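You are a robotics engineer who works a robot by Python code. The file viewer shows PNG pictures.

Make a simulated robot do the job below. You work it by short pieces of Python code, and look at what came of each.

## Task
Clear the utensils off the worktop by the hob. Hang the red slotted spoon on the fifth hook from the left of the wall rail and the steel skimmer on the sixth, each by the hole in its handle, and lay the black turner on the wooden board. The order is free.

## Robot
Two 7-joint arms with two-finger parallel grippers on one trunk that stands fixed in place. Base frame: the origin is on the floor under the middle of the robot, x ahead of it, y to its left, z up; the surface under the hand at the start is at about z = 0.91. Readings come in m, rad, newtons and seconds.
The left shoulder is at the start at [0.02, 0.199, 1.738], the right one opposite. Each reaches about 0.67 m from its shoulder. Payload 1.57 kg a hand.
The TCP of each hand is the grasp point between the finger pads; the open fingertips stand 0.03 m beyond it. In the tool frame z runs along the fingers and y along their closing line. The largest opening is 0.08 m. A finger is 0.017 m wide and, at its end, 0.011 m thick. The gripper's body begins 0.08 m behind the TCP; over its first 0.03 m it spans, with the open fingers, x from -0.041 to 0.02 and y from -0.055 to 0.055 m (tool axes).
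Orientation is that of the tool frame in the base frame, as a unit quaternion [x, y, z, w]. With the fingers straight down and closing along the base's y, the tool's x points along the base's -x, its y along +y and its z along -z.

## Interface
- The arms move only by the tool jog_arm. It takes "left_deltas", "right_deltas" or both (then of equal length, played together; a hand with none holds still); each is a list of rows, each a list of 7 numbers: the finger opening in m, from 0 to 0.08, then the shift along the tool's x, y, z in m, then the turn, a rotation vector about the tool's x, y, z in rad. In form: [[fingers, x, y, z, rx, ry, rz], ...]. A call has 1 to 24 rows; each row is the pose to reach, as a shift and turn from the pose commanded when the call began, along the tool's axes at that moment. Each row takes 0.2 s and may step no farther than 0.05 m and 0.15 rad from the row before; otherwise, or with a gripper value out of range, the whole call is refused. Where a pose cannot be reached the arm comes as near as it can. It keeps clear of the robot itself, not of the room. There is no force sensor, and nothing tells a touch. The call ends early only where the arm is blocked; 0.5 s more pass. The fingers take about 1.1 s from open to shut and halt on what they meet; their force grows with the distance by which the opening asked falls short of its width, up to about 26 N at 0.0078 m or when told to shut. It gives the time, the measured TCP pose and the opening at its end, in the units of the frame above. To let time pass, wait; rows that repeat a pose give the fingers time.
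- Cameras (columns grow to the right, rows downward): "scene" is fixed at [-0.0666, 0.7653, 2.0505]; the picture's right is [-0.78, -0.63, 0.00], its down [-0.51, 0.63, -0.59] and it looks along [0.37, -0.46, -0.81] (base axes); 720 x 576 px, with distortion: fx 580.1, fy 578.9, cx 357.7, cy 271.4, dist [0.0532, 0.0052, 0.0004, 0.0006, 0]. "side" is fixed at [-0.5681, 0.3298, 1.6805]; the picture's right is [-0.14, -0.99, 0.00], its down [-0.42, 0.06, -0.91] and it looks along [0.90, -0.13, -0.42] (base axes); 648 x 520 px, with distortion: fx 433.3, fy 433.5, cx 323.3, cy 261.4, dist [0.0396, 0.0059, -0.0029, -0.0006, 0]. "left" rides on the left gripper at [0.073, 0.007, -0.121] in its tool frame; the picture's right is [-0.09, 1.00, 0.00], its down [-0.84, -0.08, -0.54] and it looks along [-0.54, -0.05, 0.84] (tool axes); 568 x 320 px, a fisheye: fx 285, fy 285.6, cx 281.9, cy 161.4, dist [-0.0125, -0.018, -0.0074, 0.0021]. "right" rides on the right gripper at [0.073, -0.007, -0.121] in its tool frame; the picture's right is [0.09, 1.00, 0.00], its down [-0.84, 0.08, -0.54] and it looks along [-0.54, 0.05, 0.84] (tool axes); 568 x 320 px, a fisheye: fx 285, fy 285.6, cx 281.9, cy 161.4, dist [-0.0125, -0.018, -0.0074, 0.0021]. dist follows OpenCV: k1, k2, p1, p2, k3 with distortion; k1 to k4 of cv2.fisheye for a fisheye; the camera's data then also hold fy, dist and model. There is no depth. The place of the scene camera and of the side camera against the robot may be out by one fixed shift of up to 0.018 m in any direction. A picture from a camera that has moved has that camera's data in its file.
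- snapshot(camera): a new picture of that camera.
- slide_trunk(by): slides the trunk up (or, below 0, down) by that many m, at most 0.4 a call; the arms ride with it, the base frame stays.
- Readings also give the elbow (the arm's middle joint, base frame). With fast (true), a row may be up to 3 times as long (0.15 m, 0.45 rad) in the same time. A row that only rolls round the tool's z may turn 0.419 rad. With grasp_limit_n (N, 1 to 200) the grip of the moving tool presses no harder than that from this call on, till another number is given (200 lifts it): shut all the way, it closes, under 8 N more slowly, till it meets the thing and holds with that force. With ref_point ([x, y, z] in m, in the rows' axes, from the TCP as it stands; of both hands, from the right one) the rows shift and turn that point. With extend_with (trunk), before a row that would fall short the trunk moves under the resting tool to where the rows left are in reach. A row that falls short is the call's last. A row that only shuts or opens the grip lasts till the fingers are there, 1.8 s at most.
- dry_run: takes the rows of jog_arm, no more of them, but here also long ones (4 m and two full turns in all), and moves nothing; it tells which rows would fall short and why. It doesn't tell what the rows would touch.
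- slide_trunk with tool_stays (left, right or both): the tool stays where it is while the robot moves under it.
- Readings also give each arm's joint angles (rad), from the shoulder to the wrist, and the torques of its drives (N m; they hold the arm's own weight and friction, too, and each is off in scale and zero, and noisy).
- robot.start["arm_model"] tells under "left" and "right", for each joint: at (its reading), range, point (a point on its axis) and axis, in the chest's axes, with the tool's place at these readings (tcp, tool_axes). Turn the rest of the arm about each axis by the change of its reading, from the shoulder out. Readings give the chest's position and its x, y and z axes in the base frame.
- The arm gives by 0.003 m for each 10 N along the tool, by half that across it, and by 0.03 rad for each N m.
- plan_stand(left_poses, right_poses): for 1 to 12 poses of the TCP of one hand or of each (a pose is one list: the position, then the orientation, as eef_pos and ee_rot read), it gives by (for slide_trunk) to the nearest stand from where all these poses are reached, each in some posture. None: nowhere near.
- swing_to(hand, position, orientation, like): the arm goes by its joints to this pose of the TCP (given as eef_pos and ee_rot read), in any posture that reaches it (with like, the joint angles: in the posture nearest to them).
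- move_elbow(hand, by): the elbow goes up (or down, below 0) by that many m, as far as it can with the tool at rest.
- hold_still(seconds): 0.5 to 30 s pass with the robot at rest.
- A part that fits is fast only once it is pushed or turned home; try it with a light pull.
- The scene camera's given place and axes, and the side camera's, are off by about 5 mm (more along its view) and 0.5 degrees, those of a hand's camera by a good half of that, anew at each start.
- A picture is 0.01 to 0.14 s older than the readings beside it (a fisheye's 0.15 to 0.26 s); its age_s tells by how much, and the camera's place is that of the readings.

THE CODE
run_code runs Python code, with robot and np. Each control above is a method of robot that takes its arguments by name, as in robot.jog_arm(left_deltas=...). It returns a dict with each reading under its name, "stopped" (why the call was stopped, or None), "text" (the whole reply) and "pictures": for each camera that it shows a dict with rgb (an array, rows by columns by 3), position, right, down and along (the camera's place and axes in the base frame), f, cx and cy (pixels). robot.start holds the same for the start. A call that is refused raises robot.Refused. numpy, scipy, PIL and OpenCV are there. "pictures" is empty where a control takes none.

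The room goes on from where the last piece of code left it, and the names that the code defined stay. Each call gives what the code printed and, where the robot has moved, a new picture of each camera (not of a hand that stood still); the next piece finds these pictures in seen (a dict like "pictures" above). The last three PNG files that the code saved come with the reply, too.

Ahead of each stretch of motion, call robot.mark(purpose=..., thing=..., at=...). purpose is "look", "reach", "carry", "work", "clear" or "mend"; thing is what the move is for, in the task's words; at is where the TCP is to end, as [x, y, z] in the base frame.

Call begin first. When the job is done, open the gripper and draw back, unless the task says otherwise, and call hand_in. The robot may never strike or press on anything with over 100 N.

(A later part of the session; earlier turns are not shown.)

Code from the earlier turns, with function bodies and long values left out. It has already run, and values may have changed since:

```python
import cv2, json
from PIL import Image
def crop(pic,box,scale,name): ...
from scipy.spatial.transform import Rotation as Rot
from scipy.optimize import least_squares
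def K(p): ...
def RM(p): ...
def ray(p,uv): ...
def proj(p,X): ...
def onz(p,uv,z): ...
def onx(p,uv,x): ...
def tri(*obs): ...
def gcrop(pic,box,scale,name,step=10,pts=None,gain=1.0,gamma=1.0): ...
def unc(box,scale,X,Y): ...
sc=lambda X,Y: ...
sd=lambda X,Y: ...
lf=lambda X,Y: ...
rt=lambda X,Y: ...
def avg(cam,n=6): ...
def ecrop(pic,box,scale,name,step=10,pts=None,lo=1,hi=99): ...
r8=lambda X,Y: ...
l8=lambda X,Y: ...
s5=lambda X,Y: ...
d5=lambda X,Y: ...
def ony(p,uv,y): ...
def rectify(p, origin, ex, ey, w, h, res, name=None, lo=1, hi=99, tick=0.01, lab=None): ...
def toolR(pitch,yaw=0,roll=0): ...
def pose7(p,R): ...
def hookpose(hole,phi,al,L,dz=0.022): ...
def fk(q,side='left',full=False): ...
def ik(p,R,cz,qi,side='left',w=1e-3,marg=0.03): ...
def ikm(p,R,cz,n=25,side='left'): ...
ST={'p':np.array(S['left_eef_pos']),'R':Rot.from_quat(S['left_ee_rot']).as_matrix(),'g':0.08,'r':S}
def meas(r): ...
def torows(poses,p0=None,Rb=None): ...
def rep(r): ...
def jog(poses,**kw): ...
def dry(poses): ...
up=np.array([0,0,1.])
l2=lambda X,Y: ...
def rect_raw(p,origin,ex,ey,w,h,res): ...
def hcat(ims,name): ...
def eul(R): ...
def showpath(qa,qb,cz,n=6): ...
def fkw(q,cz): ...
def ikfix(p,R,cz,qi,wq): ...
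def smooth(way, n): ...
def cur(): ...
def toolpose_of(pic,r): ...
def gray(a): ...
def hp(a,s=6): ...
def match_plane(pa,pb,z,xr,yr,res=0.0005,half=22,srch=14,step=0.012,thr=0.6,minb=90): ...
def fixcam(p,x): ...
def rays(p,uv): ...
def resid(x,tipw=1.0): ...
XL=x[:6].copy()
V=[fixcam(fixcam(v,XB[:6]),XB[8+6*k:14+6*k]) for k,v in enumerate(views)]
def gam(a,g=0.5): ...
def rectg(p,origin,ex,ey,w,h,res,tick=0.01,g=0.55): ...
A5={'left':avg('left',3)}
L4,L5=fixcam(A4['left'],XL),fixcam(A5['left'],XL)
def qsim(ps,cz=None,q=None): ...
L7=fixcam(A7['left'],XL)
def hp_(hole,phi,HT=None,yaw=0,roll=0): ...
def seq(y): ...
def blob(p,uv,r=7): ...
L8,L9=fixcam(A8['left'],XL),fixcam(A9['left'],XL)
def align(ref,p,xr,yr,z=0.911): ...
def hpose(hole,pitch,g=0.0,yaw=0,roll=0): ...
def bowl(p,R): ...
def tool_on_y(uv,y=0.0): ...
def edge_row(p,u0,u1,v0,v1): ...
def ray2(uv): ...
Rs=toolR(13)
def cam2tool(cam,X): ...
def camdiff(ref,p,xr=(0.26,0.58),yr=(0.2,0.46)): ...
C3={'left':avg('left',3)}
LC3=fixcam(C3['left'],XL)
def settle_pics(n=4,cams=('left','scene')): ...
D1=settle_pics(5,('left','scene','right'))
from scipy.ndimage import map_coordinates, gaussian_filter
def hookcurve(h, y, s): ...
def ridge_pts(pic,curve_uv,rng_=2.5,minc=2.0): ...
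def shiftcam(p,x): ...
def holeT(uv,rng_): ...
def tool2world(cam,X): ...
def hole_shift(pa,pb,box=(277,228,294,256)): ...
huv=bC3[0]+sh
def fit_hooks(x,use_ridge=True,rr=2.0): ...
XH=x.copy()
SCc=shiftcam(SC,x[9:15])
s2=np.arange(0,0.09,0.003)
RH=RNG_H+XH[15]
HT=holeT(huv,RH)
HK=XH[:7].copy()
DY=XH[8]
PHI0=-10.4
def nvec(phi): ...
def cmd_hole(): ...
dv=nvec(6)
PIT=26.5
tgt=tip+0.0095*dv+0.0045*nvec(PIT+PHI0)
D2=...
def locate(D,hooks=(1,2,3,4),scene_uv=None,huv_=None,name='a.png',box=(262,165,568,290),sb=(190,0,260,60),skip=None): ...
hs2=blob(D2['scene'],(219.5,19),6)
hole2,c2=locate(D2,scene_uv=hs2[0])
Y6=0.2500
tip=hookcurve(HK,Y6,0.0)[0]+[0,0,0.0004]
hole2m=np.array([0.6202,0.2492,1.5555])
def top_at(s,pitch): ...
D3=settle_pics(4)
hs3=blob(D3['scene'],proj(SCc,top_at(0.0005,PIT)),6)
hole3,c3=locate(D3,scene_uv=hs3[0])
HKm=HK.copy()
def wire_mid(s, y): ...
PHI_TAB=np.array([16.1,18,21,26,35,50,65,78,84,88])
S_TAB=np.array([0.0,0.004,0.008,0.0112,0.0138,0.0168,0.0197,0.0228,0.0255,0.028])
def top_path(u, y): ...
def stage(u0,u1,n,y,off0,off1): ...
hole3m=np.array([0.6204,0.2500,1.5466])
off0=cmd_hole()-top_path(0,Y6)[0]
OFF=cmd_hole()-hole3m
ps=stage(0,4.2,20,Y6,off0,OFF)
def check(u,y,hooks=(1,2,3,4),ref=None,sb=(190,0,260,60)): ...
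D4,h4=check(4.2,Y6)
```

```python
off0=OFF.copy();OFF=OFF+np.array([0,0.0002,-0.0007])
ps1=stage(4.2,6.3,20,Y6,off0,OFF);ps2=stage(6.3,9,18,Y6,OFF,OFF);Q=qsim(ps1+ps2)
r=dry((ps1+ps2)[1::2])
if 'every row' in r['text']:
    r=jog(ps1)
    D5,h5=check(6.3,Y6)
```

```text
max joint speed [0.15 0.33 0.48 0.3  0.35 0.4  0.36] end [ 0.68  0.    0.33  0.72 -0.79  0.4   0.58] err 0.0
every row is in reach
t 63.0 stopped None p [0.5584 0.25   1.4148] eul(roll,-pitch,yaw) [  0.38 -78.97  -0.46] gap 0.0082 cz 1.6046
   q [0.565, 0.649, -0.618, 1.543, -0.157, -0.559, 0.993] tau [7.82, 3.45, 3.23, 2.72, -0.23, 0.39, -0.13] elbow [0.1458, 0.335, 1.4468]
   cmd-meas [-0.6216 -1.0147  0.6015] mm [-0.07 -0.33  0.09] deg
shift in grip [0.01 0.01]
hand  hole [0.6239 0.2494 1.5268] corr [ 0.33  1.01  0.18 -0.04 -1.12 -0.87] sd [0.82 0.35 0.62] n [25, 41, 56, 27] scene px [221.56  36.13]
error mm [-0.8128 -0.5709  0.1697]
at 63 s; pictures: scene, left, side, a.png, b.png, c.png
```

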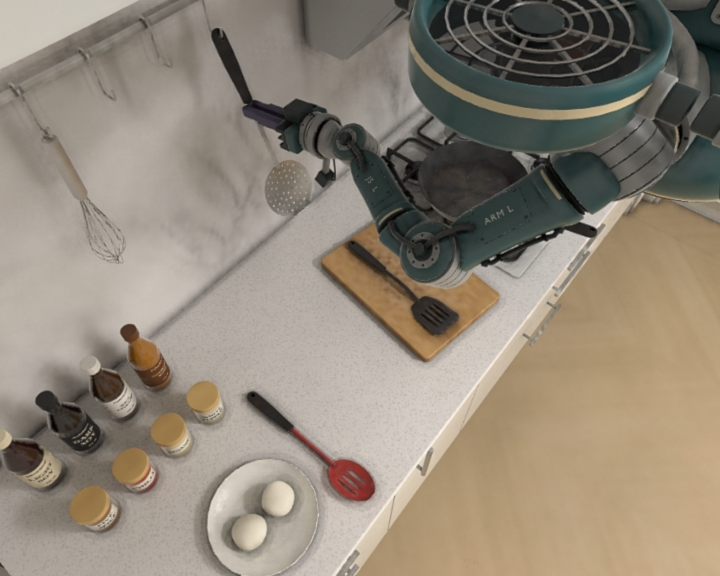

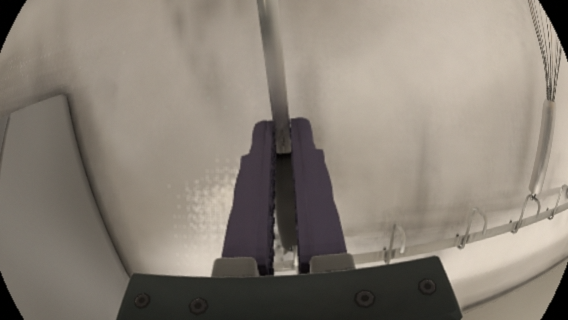

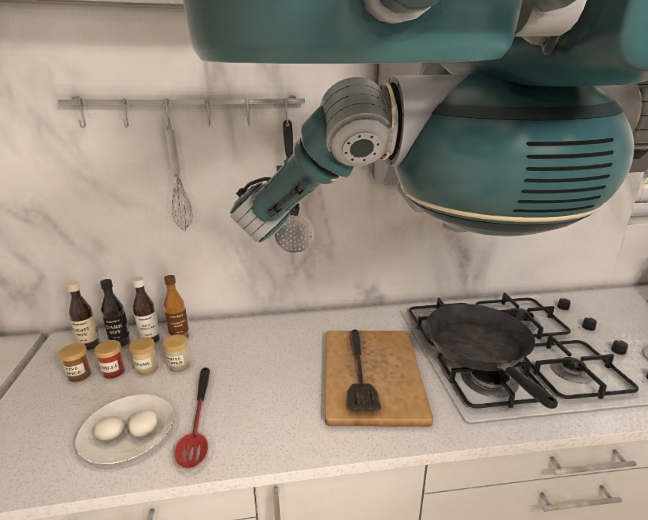

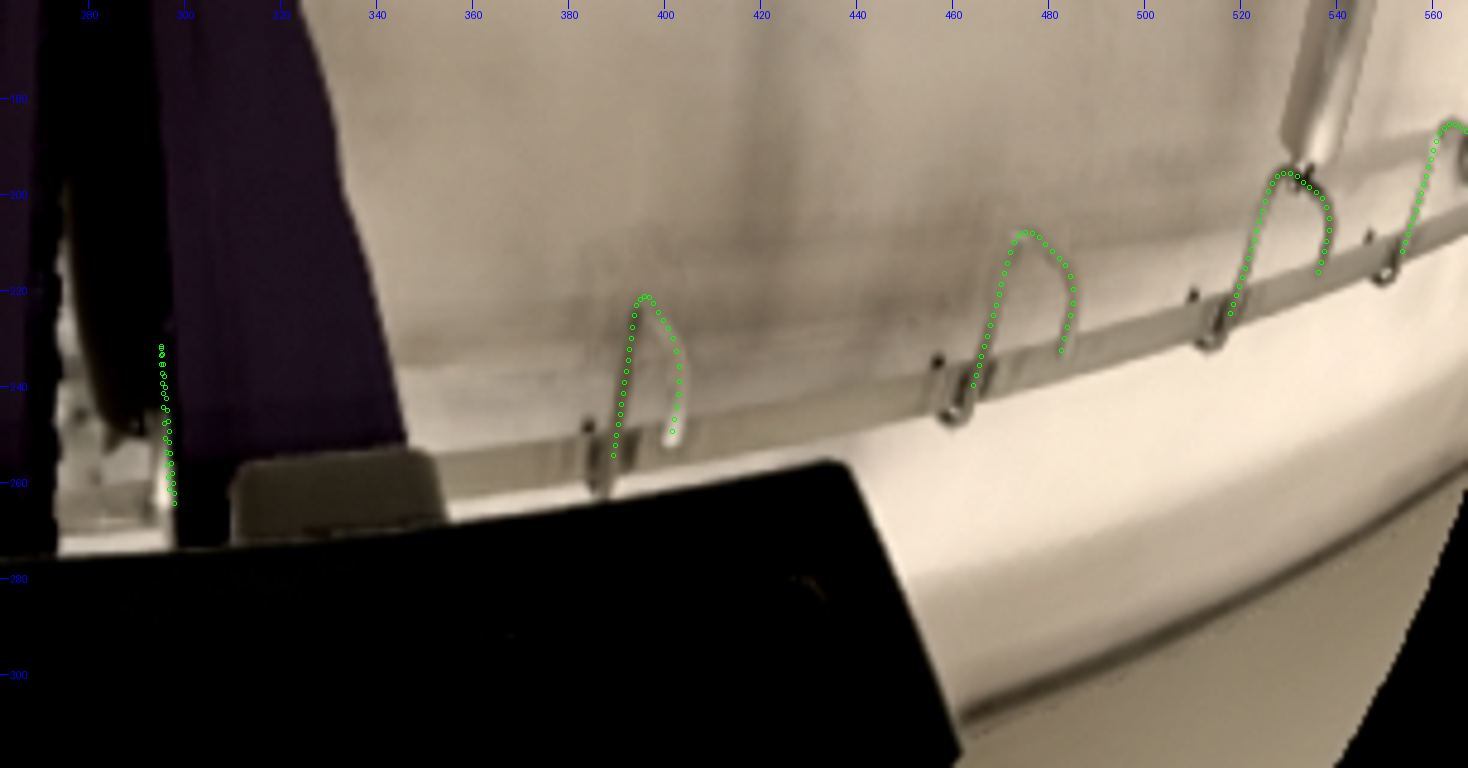

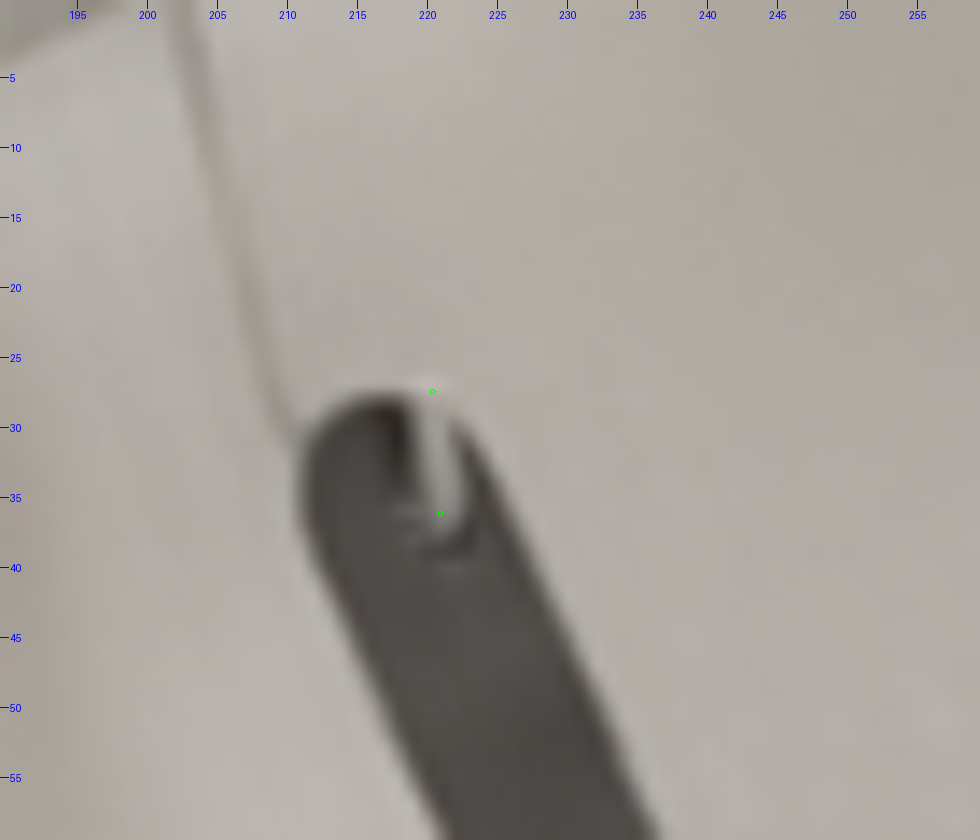

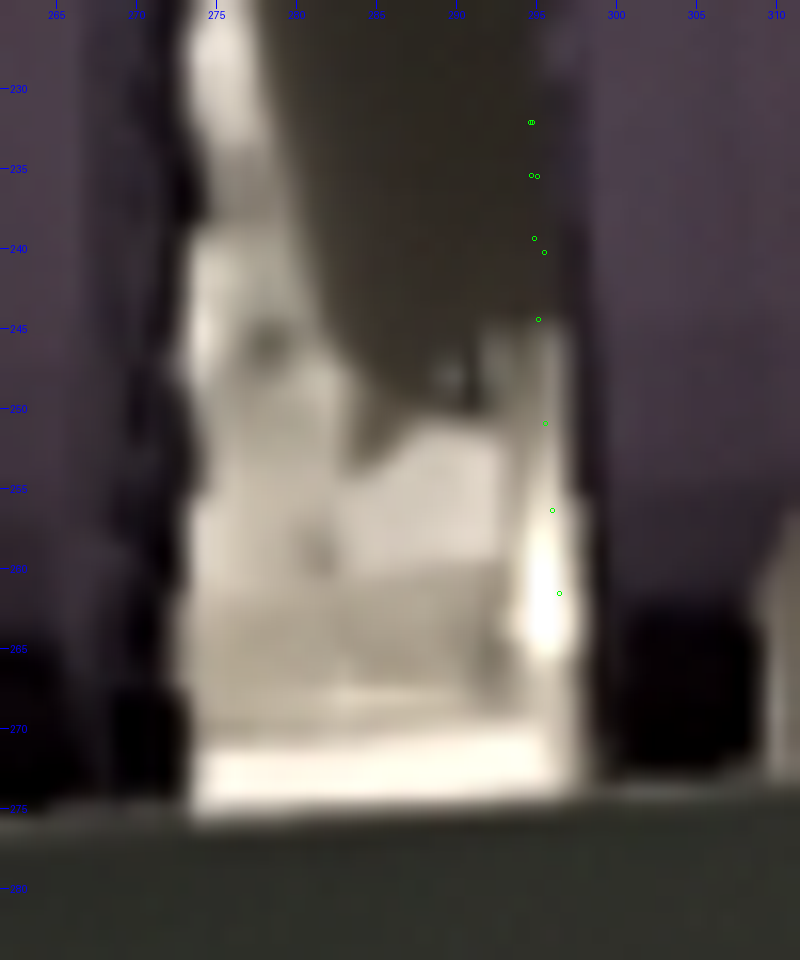

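```python
off0=OFF.copy();OFF=OFF+np.array([0.0006,0,0])
ps2=stage(6.3,8.7,18,Y6,off0,OFF);Q=qsim(ps2)
r=dry(ps2)
if 'every row' in r['text']:
    r=jog(ps2)
    D6,h6=check(8.7,Y6)
```

```text
max joint speed [0.12 0.29 0.43 0.27 0.32 0.36 0.32] end [ 0.63  0.02  0.26  0.81 -0.8   0.33  0.66] err 0.0
every row is in reach
t 67.4 stopped None p [0.6023 0.2494 1.3976] eul(roll,-pitch,yaw) [180.   -82.94 180.  ] gap 0.0082 cz 1.6045
   q [0.639, 0.01, 0.279, 0.817, -0.859, 0.33, 0.7] tau [10.01, 1.82, -0.09, 3.59, 0.32, 0.88, -0.11] elbow [0.1827, 0.2094, 1.425]
   cmd-meas [-0.1322 -0.4147  0.0695] mm [ 0.   -0.14  0.  ] deg
shift in grip [0.01 0.01]
hand  hole [0.6328 0.2498 1.5237] corr [ 1.93  0.67 -0.4  -0.74 -0.69 -1.34] sd [0.63 0.34 0.75] n [41, 49, 56, 16] scene px [217.83  35.93]
error mm [ 1.8794 -0.2139 -0.08  ]
at 68 s; pictures: scene, left, side, a.png, b.png, c.png
```

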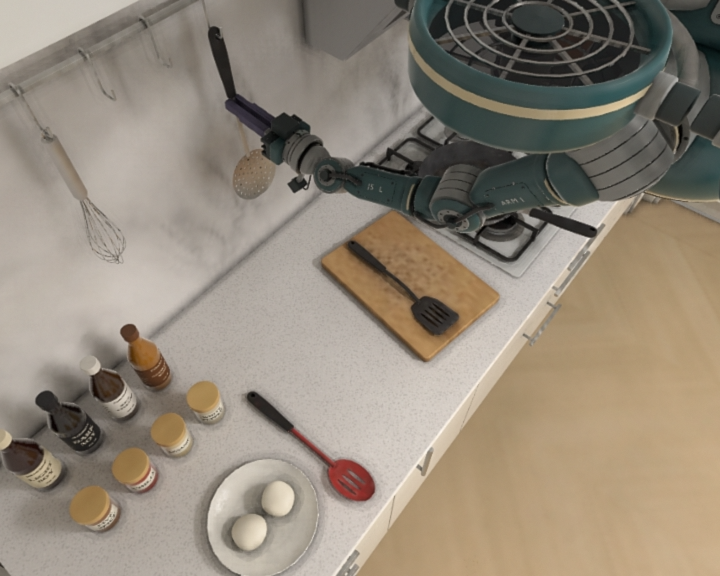

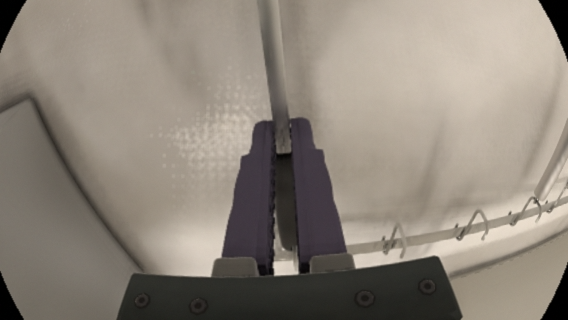

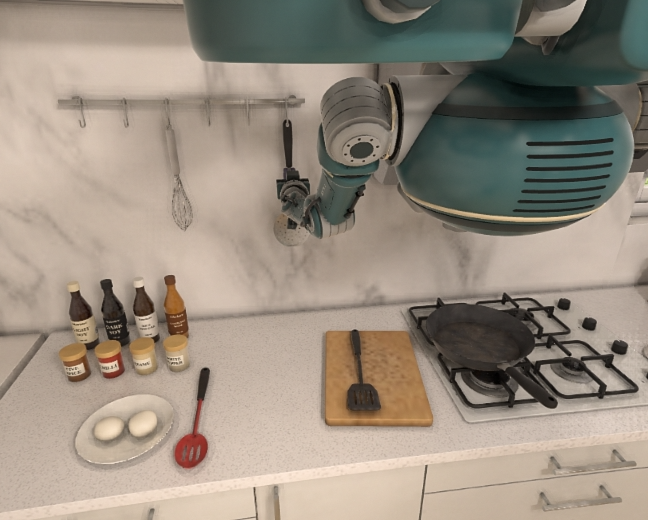

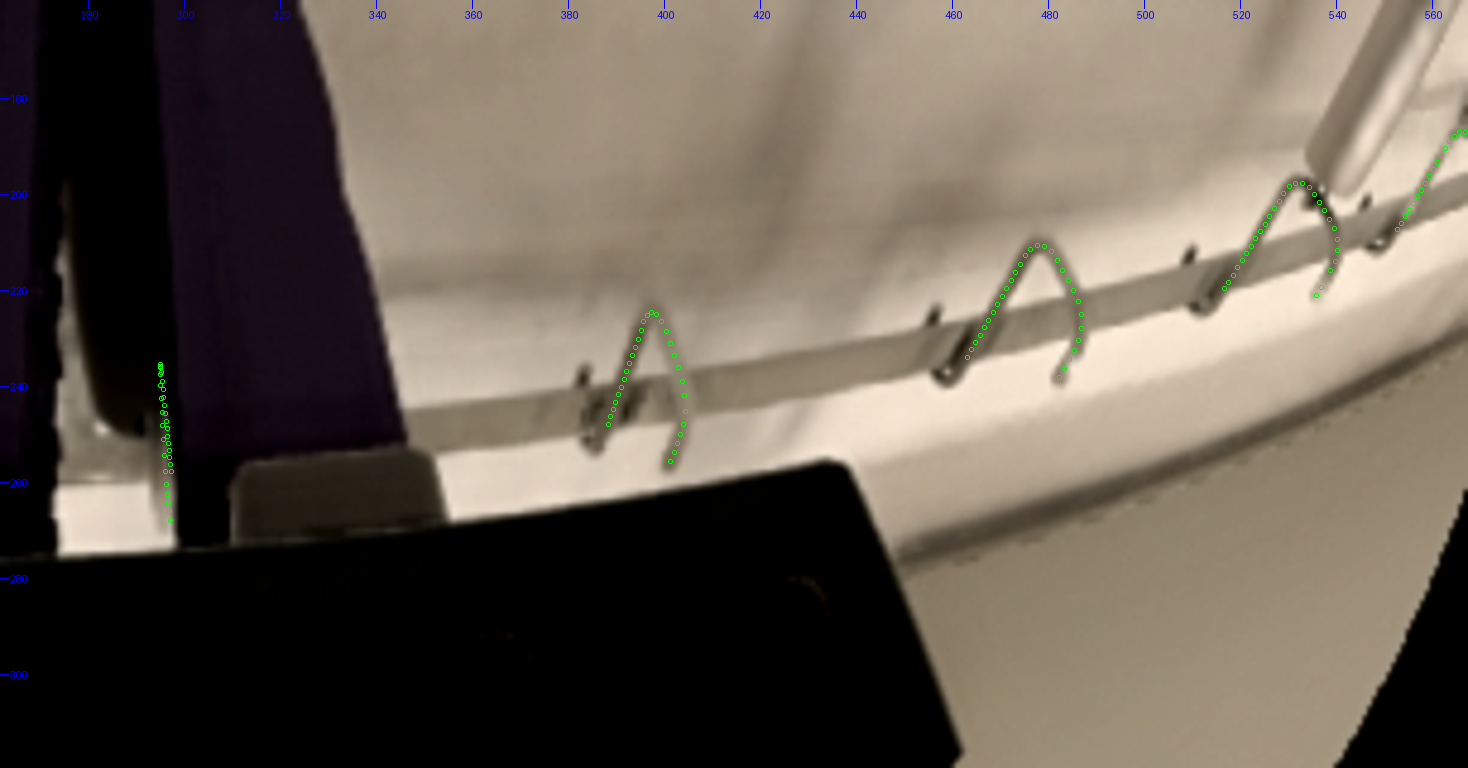

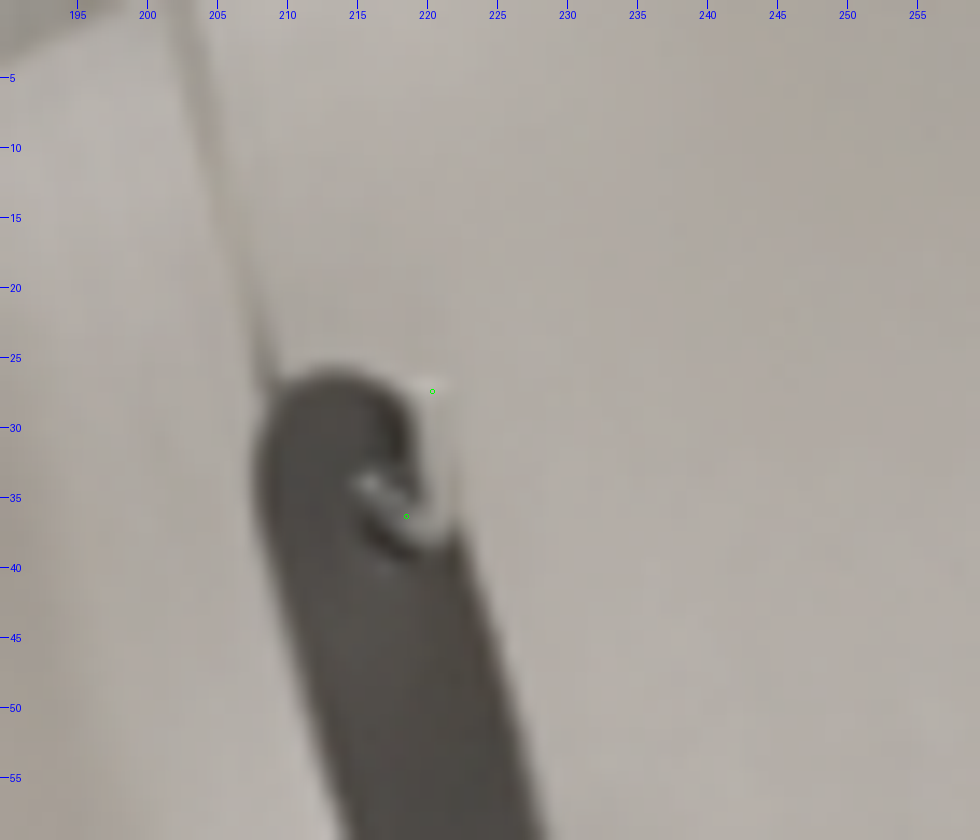

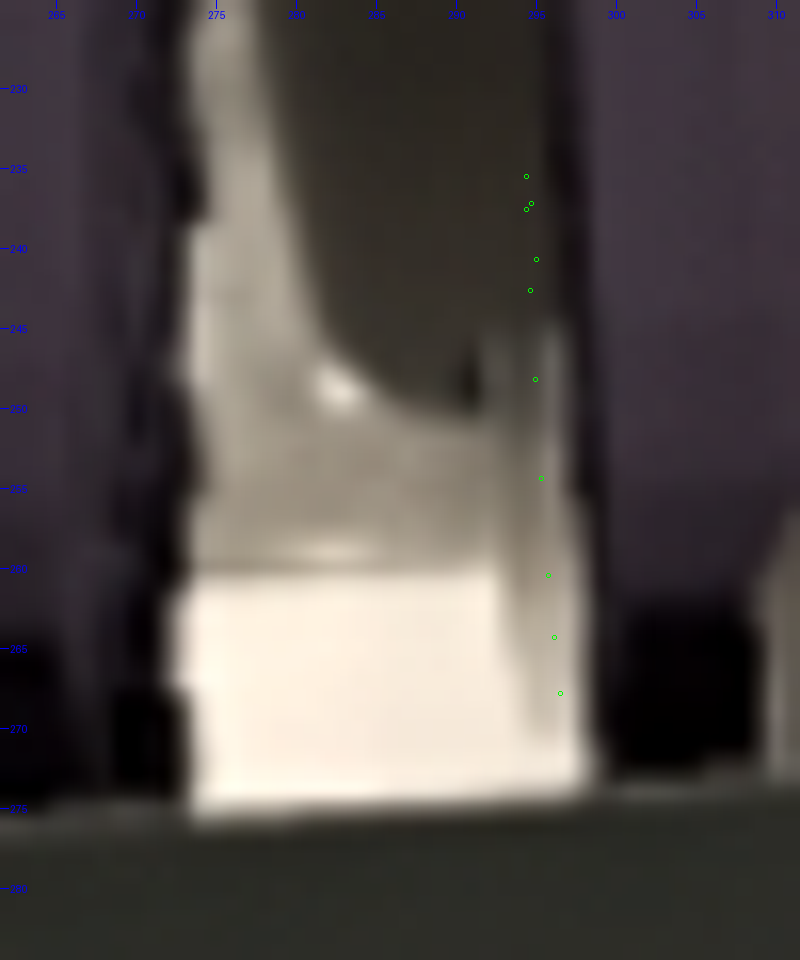

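```python
def hole_shift(pa,pb,box=(277,228,291,256)):
    ga,gb=gray(pa['rgb']).astype(float),gray(pb['rgb']).astype(float);x0,y0,x1,y1=box
    yy,xx=np.mgrid[y0:y1,x0:x1];ta=ga[y0:y1,x0:x1];sub=gb[y0-30:y1+30,x0-30:x1+30]
    def f(s):
        tb=map_coordinates(sub,[yy-y0+30+s[1],xx-x0+30+s[0]],order=3,mode='nearest');A=np.c_[tb.ravel(),np.ones(tb.size)]
        return A@np.linalg.lstsq(A,ta.ravel(),rcond=None)[0]-ta.ravel()
    return least_squares(f,[0.0,0.0]).x
print([hole_shift(C3['left'],D['left']).round(2) for D in (D1,D2,D3,D4)])
robot.mark(purpose="clear",thing="steel skimmer",at=[float(v) for v in ST['p']-0.07*ST['R'][:,2]])
r=jog([(0.045,ST['p'],ST['R'])])
cznow=r['chest position'][2];SL2=cznow-1.33
psp=np.array([0.287,0.5075,0.939]);presp=psp-0.06*Rs[:,2]
p0,Rn=ST['p'],ST['R']
way=[cur(),(0.045,p0+[-0.035,0,-0.001],toolR(93)),(0.045,p0+[-0.11,0.04,-0.025],toolR(72)),(0.045,np.array([0.37,0.42,1.30]),toolR(35)),(0.045,presp+SL2*up,Rs)]
ps=smooth(way,24);Q=qsim(ps);print(Q[::3].round(2));r=dry(ps)
```

```text
[array([0.27, 0.19]), array([0.21, 0.35]), array([0.22, 0.28]), array([0.34, 0.4 ])]
t 68.9 stopped None p [0.6024 0.2498 1.3977] eul(roll,-pitch,yaw) [179.92 -83.03 179.92] gap 0.045 cz 1.6045
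   q [0.639, 0.01, 0.279, 0.817, -0.859, 0.328, 0.7] tau [8.96, 1.15, -0.28, 3.6, 0.2, 0.71, -0.08] elbow [0.183, 0.2095, 1.4266]
   cmd-meas [-0.2322 -0.8147 -0.0305] mm [-0.01 -0.23  0.16] deg
max joint speed [0.55 0.62 0.8  0.91 0.87 0.77 0.73] end [ 0.19  1.54 -0.71  1.35  1.73 -0.84 -0.27] err 0.0
[[ 0.64  0.01  0.28  0.82 -0.86  0.33  0.7 ]
 [ 0.37  0.27 -0.16  1.32 -0.68 -0.09  0.98]
 [ 0.28  0.64 -0.4   1.64 -0.27 -0.45  0.97]
 [ 0.23  0.95 -0.48  1.83  0.1  -0.61  0.95]
 [ 0.21  1.23 -0.56  1.85  0.47 -0.59  0.88]
 [ 0.24  1.41 -0.67  1.75  0.95 -0.53  0.56]
 [ 0.22  1.5  -0.7   1.62  1.39 -0.6   0.15]
 [ 0.2   1.54 -0.71  1.47  1.64 -0.72 -0.12]
 [ 0.19  1.54 -0.71  1.35  1.73 -0.84 -0.27]]
every row is in reach
at 69 s; pictures: scene, left, side
```

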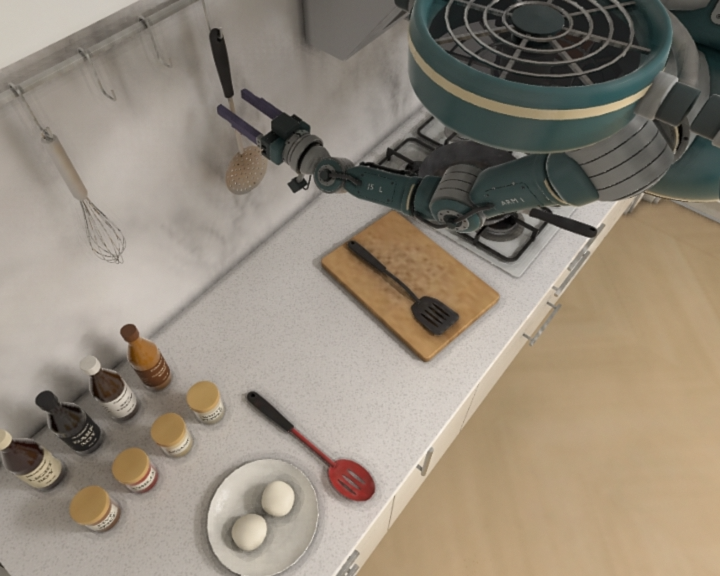

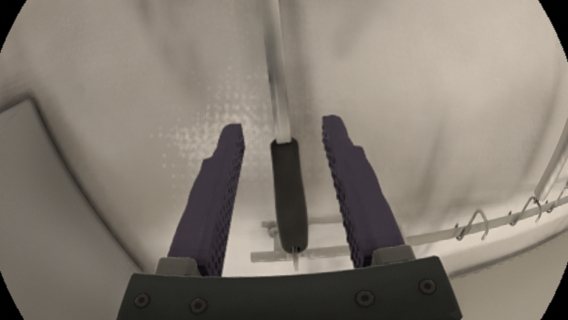

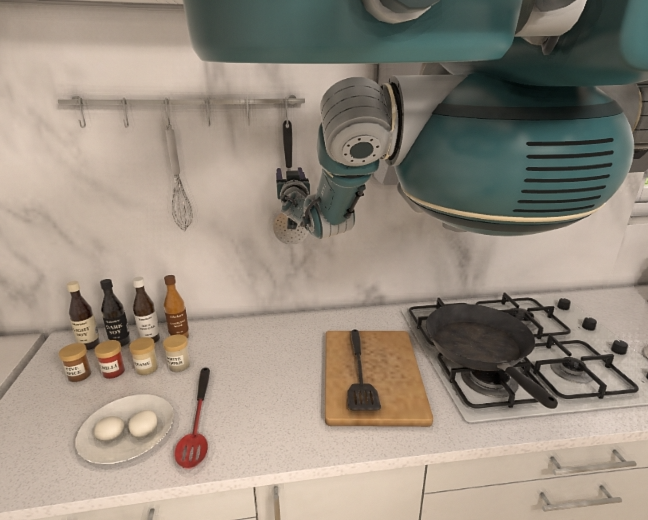

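```python
best=[]
for w2,a2,w3,a3 in [((-0.10,0.005,-0.045),70,(0.37,0.33,1.27),28),((-0.09,0.0,-0.06),65,(0.38,0.30,1.26),22),((-0.08,0.03,-0.06),70,(0.40,0.40,1.26),32),((-0.07,0.0,-0.06),65,(0.42,0.30,1.27),22),((-0.06,0.02,-0.06),68,(0.43,0.36,1.27),28)]:
    way=[cur(),(0.045,p0+[-0.03,0,-0.006],toolR(91)),(0.045,p0+w2,toolR(a2)),(0.045,np.array(w3),toolR(a3)),(0.045,presp+SL2*up,Rs)]
    ps=smooth(way,24);Q=qsim(ps);print('   q2max',Q[:,1].max().round(2),'q6min',Q[:,5].min().round(2));best.append(ps)
```

```text
max joint speed [0.5  0.64 0.95 0.84 0.7  0.85 0.7 ] end [ 0.1   1.53 -0.61  1.35  1.72 -0.84 -0.27] err 0.0
   q2max 1.53 q6min -0.98
max joint speed [0.54 0.64 0.98 0.91 0.73 0.89 0.74] end [ 0.1   1.53 -0.61  1.35  1.72 -0.84 -0.27] err 0.0
   q2max 1.53 q6min -1.18
max joint speed [0.5  0.6  0.91 0.85 0.77 0.82 0.69] end [ 0.39  1.54 -0.93  1.35  1.74 -0.83 -0.28] err 0.0
   q2max 1.54 q6min -0.83
max joint speed [0.56 0.62 0.98 0.94 0.75 0.89 0.74] end [ 0.16  1.53 -0.68  1.35  1.73 -0.84 -0.27] err 0.0
   q2max 1.53 q6min -1.22
max joint speed [0.54 0.59 0.93 0.9  0.78 0.84 0.72] end [ 0.36  1.54 -0.9   1.35  1.74 -0.83 -0.28] err 0.0
   q2max 1.54 q6min -0.96
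at 69 s; pictures: none, as the robot has not moved
```

```python
way=[cur(),(0.045,p0+[-0.03,0,-0.005],toolR(91)),(0.045,p0+[-0.10,0.01,-0.035],toolR(68))]
ps=smooth(way,12);Q=qsim(ps)
pe=presp+SL2*up
qe,e=ik(pe,Rs,cznow,np.array([0.15,1.0,-0.05,1.35,1.1,-1.15,-0.3]));print(qe,e,fk(qe,full=True)[2][3]+[0,0,1.33])
showpath(Q[-1],qe,cznow,6)
r=dry(ps)
if 'every row' in r['text']:
    r=jog(ps)
    if r['stopped'] is None and r['left_joint angles'][5]<-0.3:
        robot.mark(purpose="reach",thing="red slotted spoon",at=[float(v) for v in psp])
        r=robot.swing_to(hand='left',position=[float(v) for v in pe],orientation=pose7(pe,Rs)[3:],like=[float(v) for v in qe])
        ST['r']=r;ST['p'],ST['R']=(pe.copy(),Rs.copy()) if r['stopped'] is None else meas(r);rep(r)
```

```text
max joint speed [0.35 0.54 0.77 0.63 0.59 0.7  0.55] end [ 0.36  0.76 -0.55  1.75  0.01 -0.69  0.89] err 0.0
[-0.1972  1.1082  0.2648  1.3454  1.1927 -1.2974 -0.3321] 8.057767337065947e-06 [0.0251 0.4161 1.2264]
   0.0 [0.5022 0.259  1.3627] [  0. -68.   0.]
   0.2 [0.4679 0.3481 1.3109] [  9.9 -53.6  -0.8]
   0.4 [0.4164 0.4183 1.2746] [ 12.7 -39.5   1.4]
   0.6 [0.3603 0.4669 1.2563] [ 11.4 -27.1   3.1]
   0.8 [0.3103 0.4954 1.256 ] [  6.9 -17.9   2.9]
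   1.0 [0.2735 0.5075 1.272 ] [ -0. -13.   0.]
every row is in reach
t 72.2 stopped None p [0.5018 0.2605 1.3635] eul(roll,-pitch,yaw) [ -0.25 -67.98   0.17] gap 0.045 cz 1.602
   q [0.461, 0.857, -0.726, 1.754, -0.03, -0.696, 1.084] tau [6.87, 4.43, 3.91, 1.68, -0.35, 0.51, -0.12] elbow [0.1139, 0.3683, 1.4597]
   cmd-meas [ 0.3678 -1.5147 -0.8305] mm [ 0.1  -0.02  0.06] deg
t 74.5 stopped None p [0.2738 0.5074 1.2716] eul(roll,-pitch,yaw) [  0.12 -12.97  -0.01] gap 0.045 cz 1.6025
   q [-0.206, 1.108, 0.278, 1.358, 1.187, -1.304, -0.326] tau [2.44, 9.45, 4.21, 1.4, 0.01, 0.13, -0.05] elbow [0.0254, 0.4179, 1.4969]
   cmd-meas [-0.2971  0.1     0.3622] mm [-0.11 -0.03 -0.01] deg
at 74 s; pictures: scene, left, side
```

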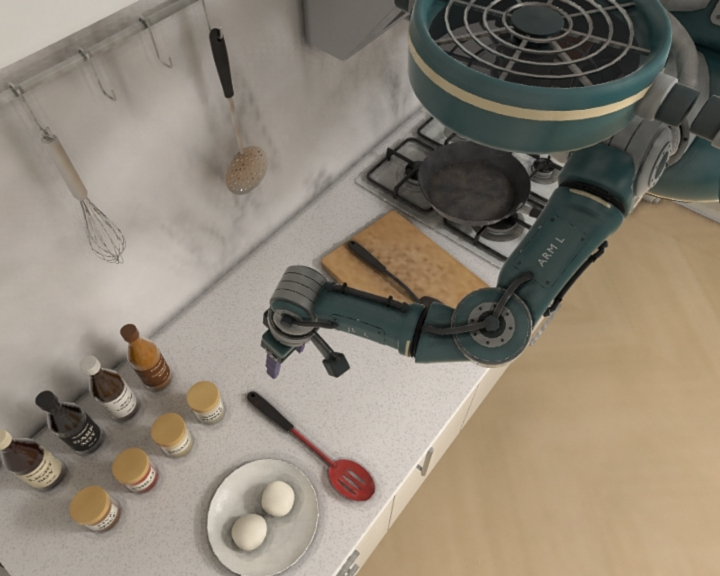

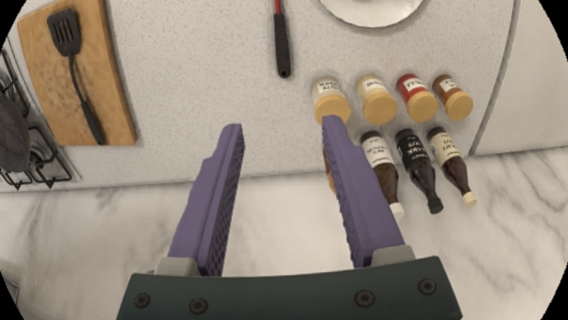

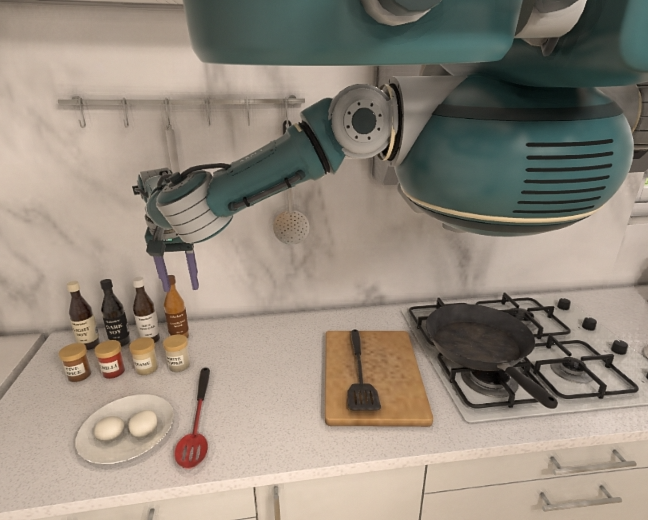

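```python
r=robot.slide_trunk(by=-float(SL2));ST['r']=r;ST['p']=ST['p']-SL2*up;rep(r)
E0=settle_pics(4,('left','right'));rep(E0['r'])
LE0=fixcam(E0['left'],XL)
hcat([rectg(LE0,(0.44,0.56,0.92),(0,-1,0),(-1,0,0),0.10,0.25,0.00025),Image.fromarray(gam(E0['left']['rgb'],0.6)).crop((210,0,370,250)).resize((640,1000),Image.BICUBIC)],'a.png')
```

```text
t 78.6 stopped None p [0.2736 0.5075 0.9966] eul(roll,-pitch,yaw) [  0.22 -12.86   0.09] gap 0.045 cz 1.3287
   q [-0.195, 1.101, 0.278, 1.354, 1.178, -1.311, -0.328] tau [3.35, 8.54, 3.77, 1.02, 0.03, 0.3, -0.09] elbow [0.0237, 0.4168, 1.2237]
   cmd-meas [-0.0971  0.      0.8622] mm [-0.21 -0.14 -0.14] deg
t 79.2 stopped None p [0.2736 0.5074 0.9964] eul(roll,-pitch,yaw) [  0.22 -12.86   0.09] gap 0.045 cz 1.3287
   q [-0.195, 1.101, 0.276, 1.354, 1.178, -1.311, -0.328] tau [2.84, 8.81, 3.81, 1.06, 0.09, 0.21, -0.08] elbow [0.0237, 0.4157, 1.2242]
   cmd-meas [-0.0971  0.1     1.0622] mm [-0.21 -0.14 -0.14] deg
at 79 s; pictures: scene, right, left, side, a.png
```

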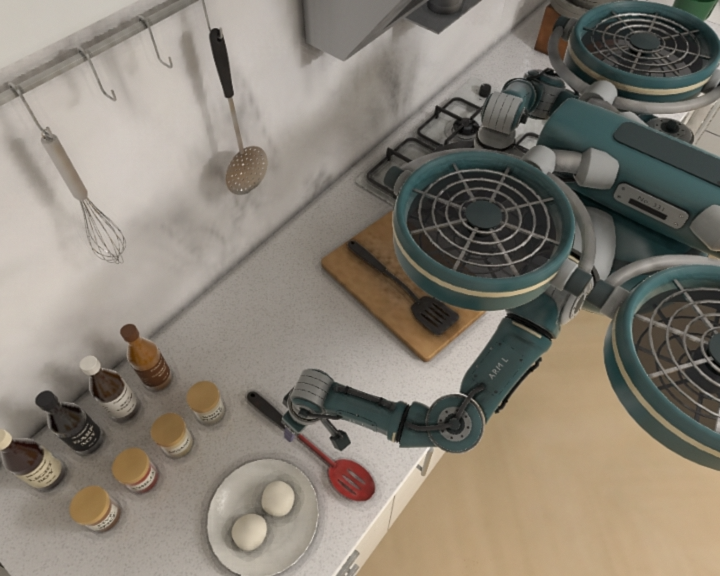

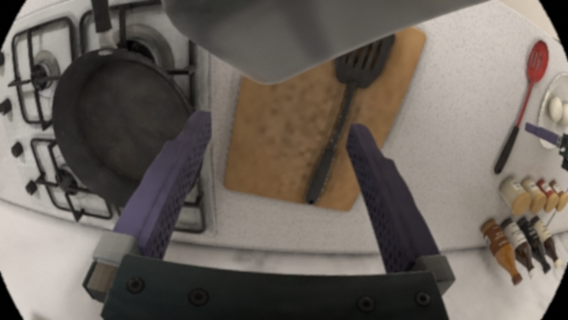

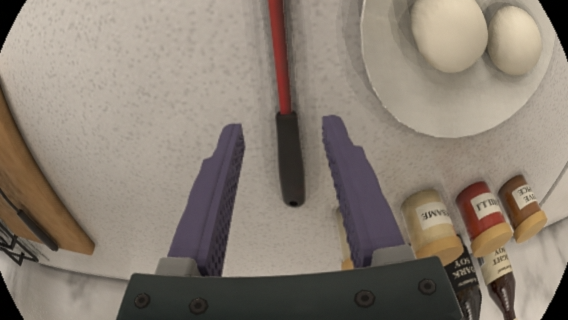

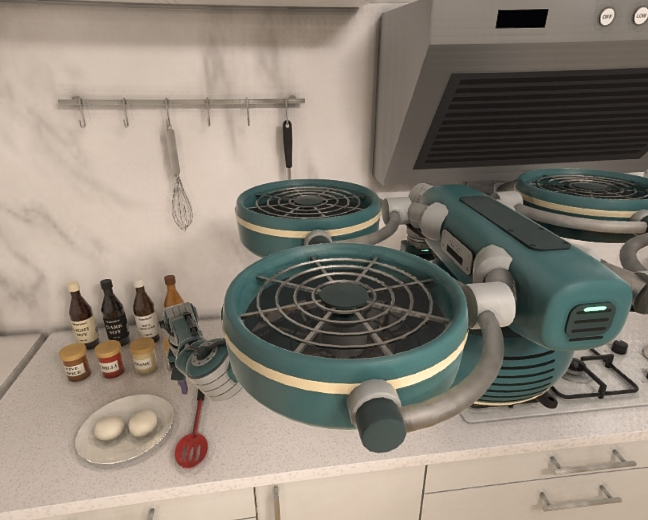

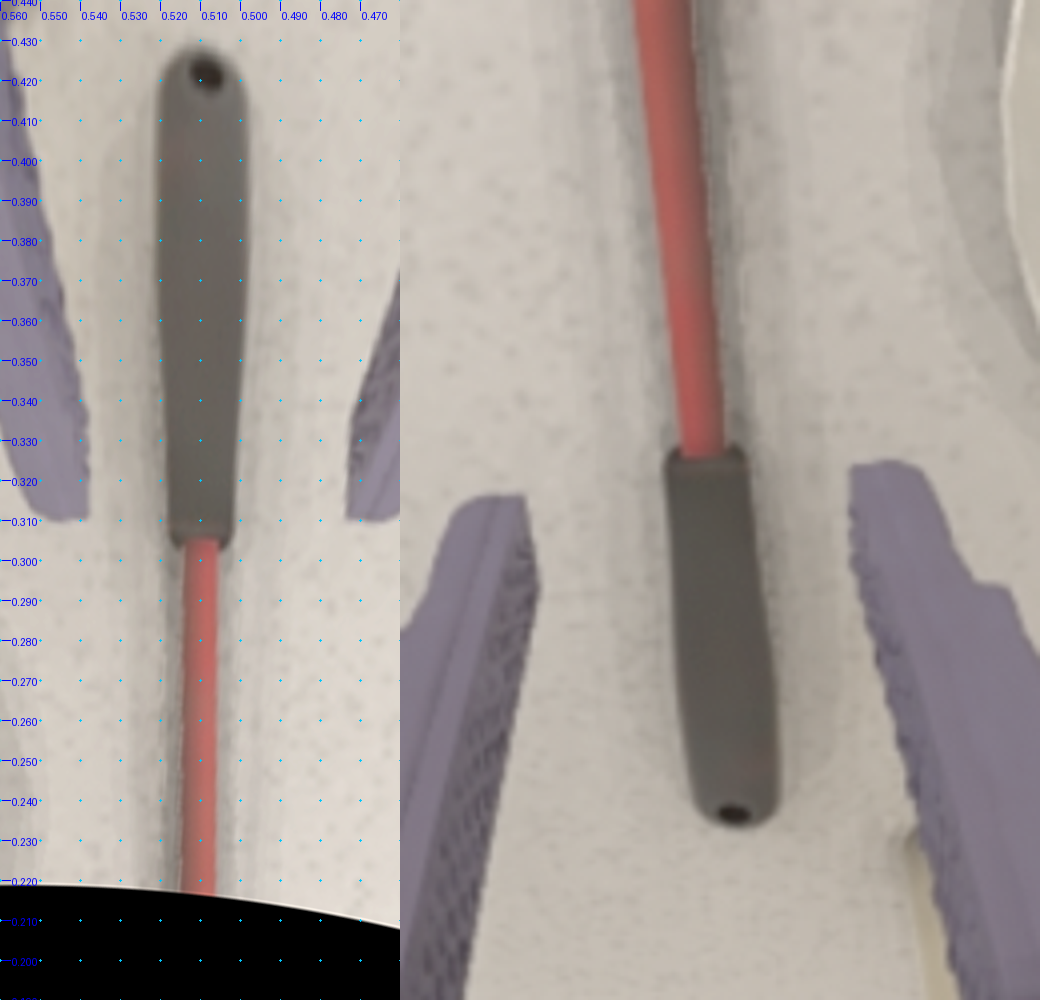

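```python
def redness(p): a=p['rgb'].astype(np.float32);return (a[...,0]-0.5*(a[...,1]+a[...,2]))/(a.mean(2)+10)
def outline(p,c):
    rd=redness(p);uv=proj(p,c);u,v=int(uv[0]),int(uv[1]);h=45
    x0,y0=max(u-h,0),max(v-h,0);s=cv2.resize(rd[y0:v+h,x0:u+h],None,fx=6,fy=6,interpolation=cv2.INTER_CUBIC)
    m=(s>0.45).astype(np.uint8);m=cv2.morphologyEx(m,cv2.MORPH_CLOSE,np.ones((25,25),np.uint8));m=cv2.morphologyEx(m,cv2.MORPH_OPEN,cv2.getStructuringElement(cv2.MORPH_ELLIPSE,(45,45)))
    cs=max(cv2.findContours(m,cv2.RETR_EXTERNAL,cv2.CHAIN_APPROX_NONE)[0],key=cv2.contourArea)[:,0][::6]
    return (cs+.5)/6-.5+[x0,y0]
vs=[A5['scene'],A5['side'],E0['right']];c0=np.array([0.155,0.513,0.918])
OL=[outline(p,c0) for p in vs]
def frim(x):
    Rr=Rot.from_euler('xyz',x[3:6]).as_matrix();o=[]
    for k,(p,ol) in enumerate(zip(vs,OL)):
        c=x[:3]+np.r_[x[8+2*k:10+2*k],0];d=rays(p,ol);t=((c-p['position'])@Rr[:,2])/(d@Rr[:,2]);X=(p['position']+d*t[:,None]-c)@Rr
        o.append((np.hypot(X[:,0]/x[6],X[:,1]/x[7])-1)*0.04/0.001)
    return np.concatenate(o+[x[8:]/0.01,[(x[2]-0.92)/0.002]])
s=least_squares(frim,np.r_[c0,0,0,0,0.047,0.032,np.zeros(6)],loss='soft_l1',x_scale=0.001);print('rim centre',s.x[:3],'roll,pitch,yaw',np.degrees(s.x[3:6]),'axes',s.x[6:8],'rms',np.sqrt(np.mean(s.fun**2)))
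Hs=np.array([0.414,0.508,0.925]);obs=[]
for nm,p in (('V1',V[1]),('L5',L5),('L7',L7),('L9',L9),('C3',LC3),('E0',LE0)):
    try: pa=p if nm=='E0' else align(LE0,p,(0.2,0.55),(0.36,0.58))
    except Exception as ex: print(nm,ex);pa=p
    b=blob(pa,proj(pa,Hs),6);print(nm,b,onz(pa,b[0],0.925));obs.append((nm,pa,b[0]))
print(tri(*[(p,u) for n,p,u in obs]))
hcat([rectg(p,(0.435,0.53,0.925),(0,-1,0),(-1,0,0),0.04,0.05,0.00017) for n,p,u in obs],'a.png')
hcat([rectg(p,(0.325,0.53,0.92),(0,-1,0),(-1,0,0),0.04,0.07,0.00017) for n,p,u in obs],'b.png')
```

```text
rim centre [0.1513 0.5181 0.9156] roll,pitch,yaw [7.1585 4.9114 0.5187] axes [0.0504 0.0332] rms 0.6561240960240216
116 [ 1.57  0.47  0.88 -0.6   0.97  0.97] 1.5
V1 (array([348.2448, 154.804 ]), np.float64(6.125), np.float64(6.125)) [0.4144 0.5085 0.925 ]
57 [-0.32  0.65 -0.36  0.54  0.91  1.23] 0.4
L5 (array([406.1215, 212.425 ]), np.float64(9.0), np.float64(6.0)) [0.4145 0.5088 0.925 ]
103 [ 0.53  1.52 -0.92  2.61 -1.71  0.63] 0.3
L7 (array([478.3204, 163.1261]), np.float64(6.875), np.float64(6.625)) [0.4144 0.509  0.925 ]
118 [ 0.27  1.24  0.81  0.14 -0.4   0.07] 0.38
L9 (array([500.0338, 188.0817]), np.float64(7.75), np.float64(6.875)) [0.4145 0.509  0.925 ]
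118 [ 1.83  0.03 -0.67  1.77  0.89  1.35] 0.36
C3 (array([509.258 , 186.7202]), np.float64(7.0), np.float64(6.0)) [0.4145 0.5089 0.925 ]
E0 (array([293.0452, 203.0596]), np.float64(7.75), np.float64(4.125)) [0.4143 0.5084 0.925 ]
(array([0.414 , 0.5084, 0.9254]), [0.0001, 0.0001, 0.0001, 0.0, 0.0001, 0.0001])
at 79 s; pictures: a.png, b.png
```

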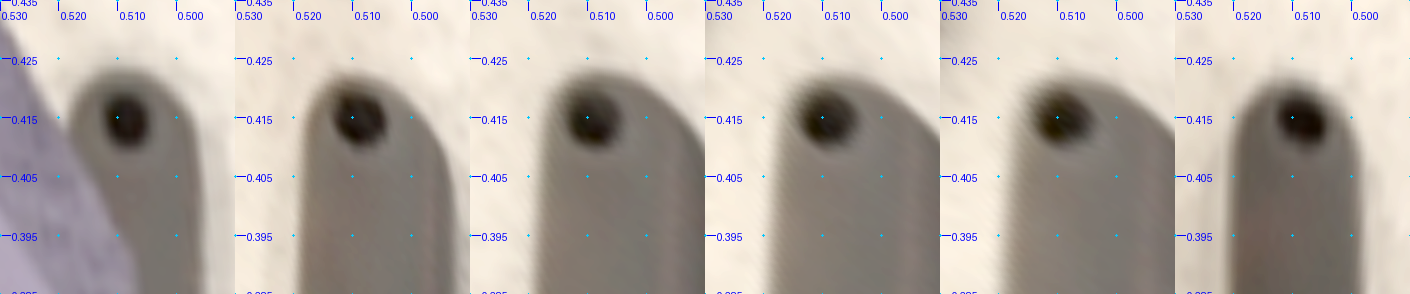

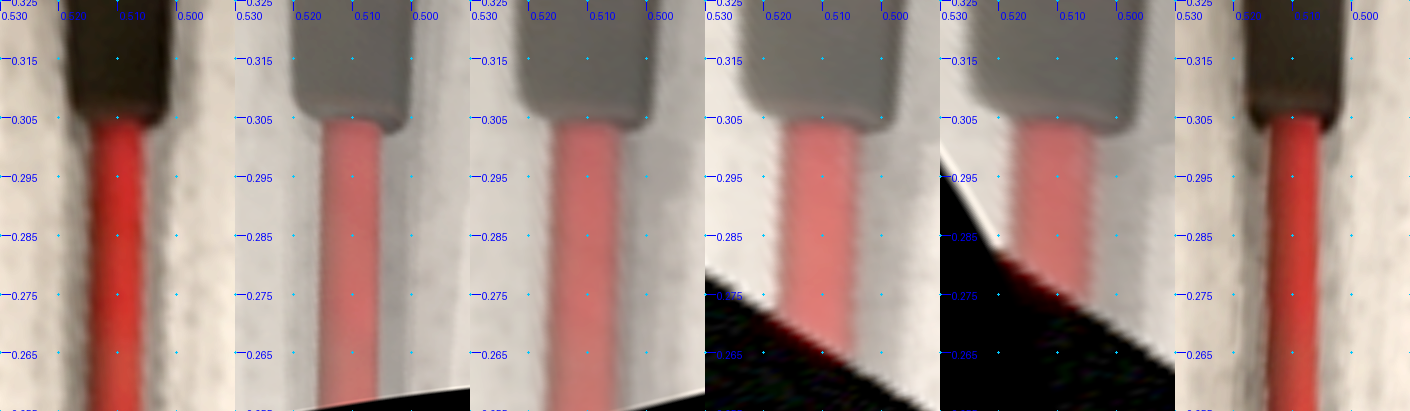

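```python
def rollR(pitch,roll,phi=0):
    # tool pitched, then rolled about the handle's axis (slope phi)
    ax=np.array([np.cos(np.radians(phi)),0,np.sin(np.radians(phi))])
    return Rot.from_rotvec(ax*np.radians(roll)).as_matrix()@toolR(pitch)
AL2=11;Rsp=rollR(AL2,8);print(Rsp)
HTs=HT.copy()
HT=np.array([-0.1211,0,0.040]);PHI0=-10.7;Y5=0.3499
for czh in (1.55,1.565,1.58,1.595):
    sh=(1.3287-czh)*up
    later=[hpose((0.58,0.358,1.533),30),hpose((0.596,0.354,1.555),29),hpose((0.611,0.35,1.559),28),hpose((0.619,0.35,1.556),28)]+[hpose(*top_path(u,Y5)) for u in (1,3,4,5,6,7,7.5,8,8.5,9)]
    r=robot.dry_run(left_deltas=torows([(0,np.array([0.33,0.47,1.05]),Rs)]+[(g,p+sh,R) for g,p,R in later]));print(czh,r['text'][:170])
```

```text
[[-0.9816  0.      0.1908]
 [ 0.0266  0.9903  0.1366]
 [-0.189   0.1392 -0.9721]]
1.55 left hand would fall short: row 3, 4, 5 (row 3: the arm would meet the robot's body; short by 0.01 m and 0.0 rad; another posture of the arm reaches the last pose; with e
1.565 every row is in reach
1.58 every row is in reach
1.595 left hand would fall short: row 15 (row 15: the arm is stretched; short by 0.004 m and 0.035 rad; the last pose is in reach with the trunk moved by -0.15 m; with extend_w
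at 79 s; pictures: scene, side
```

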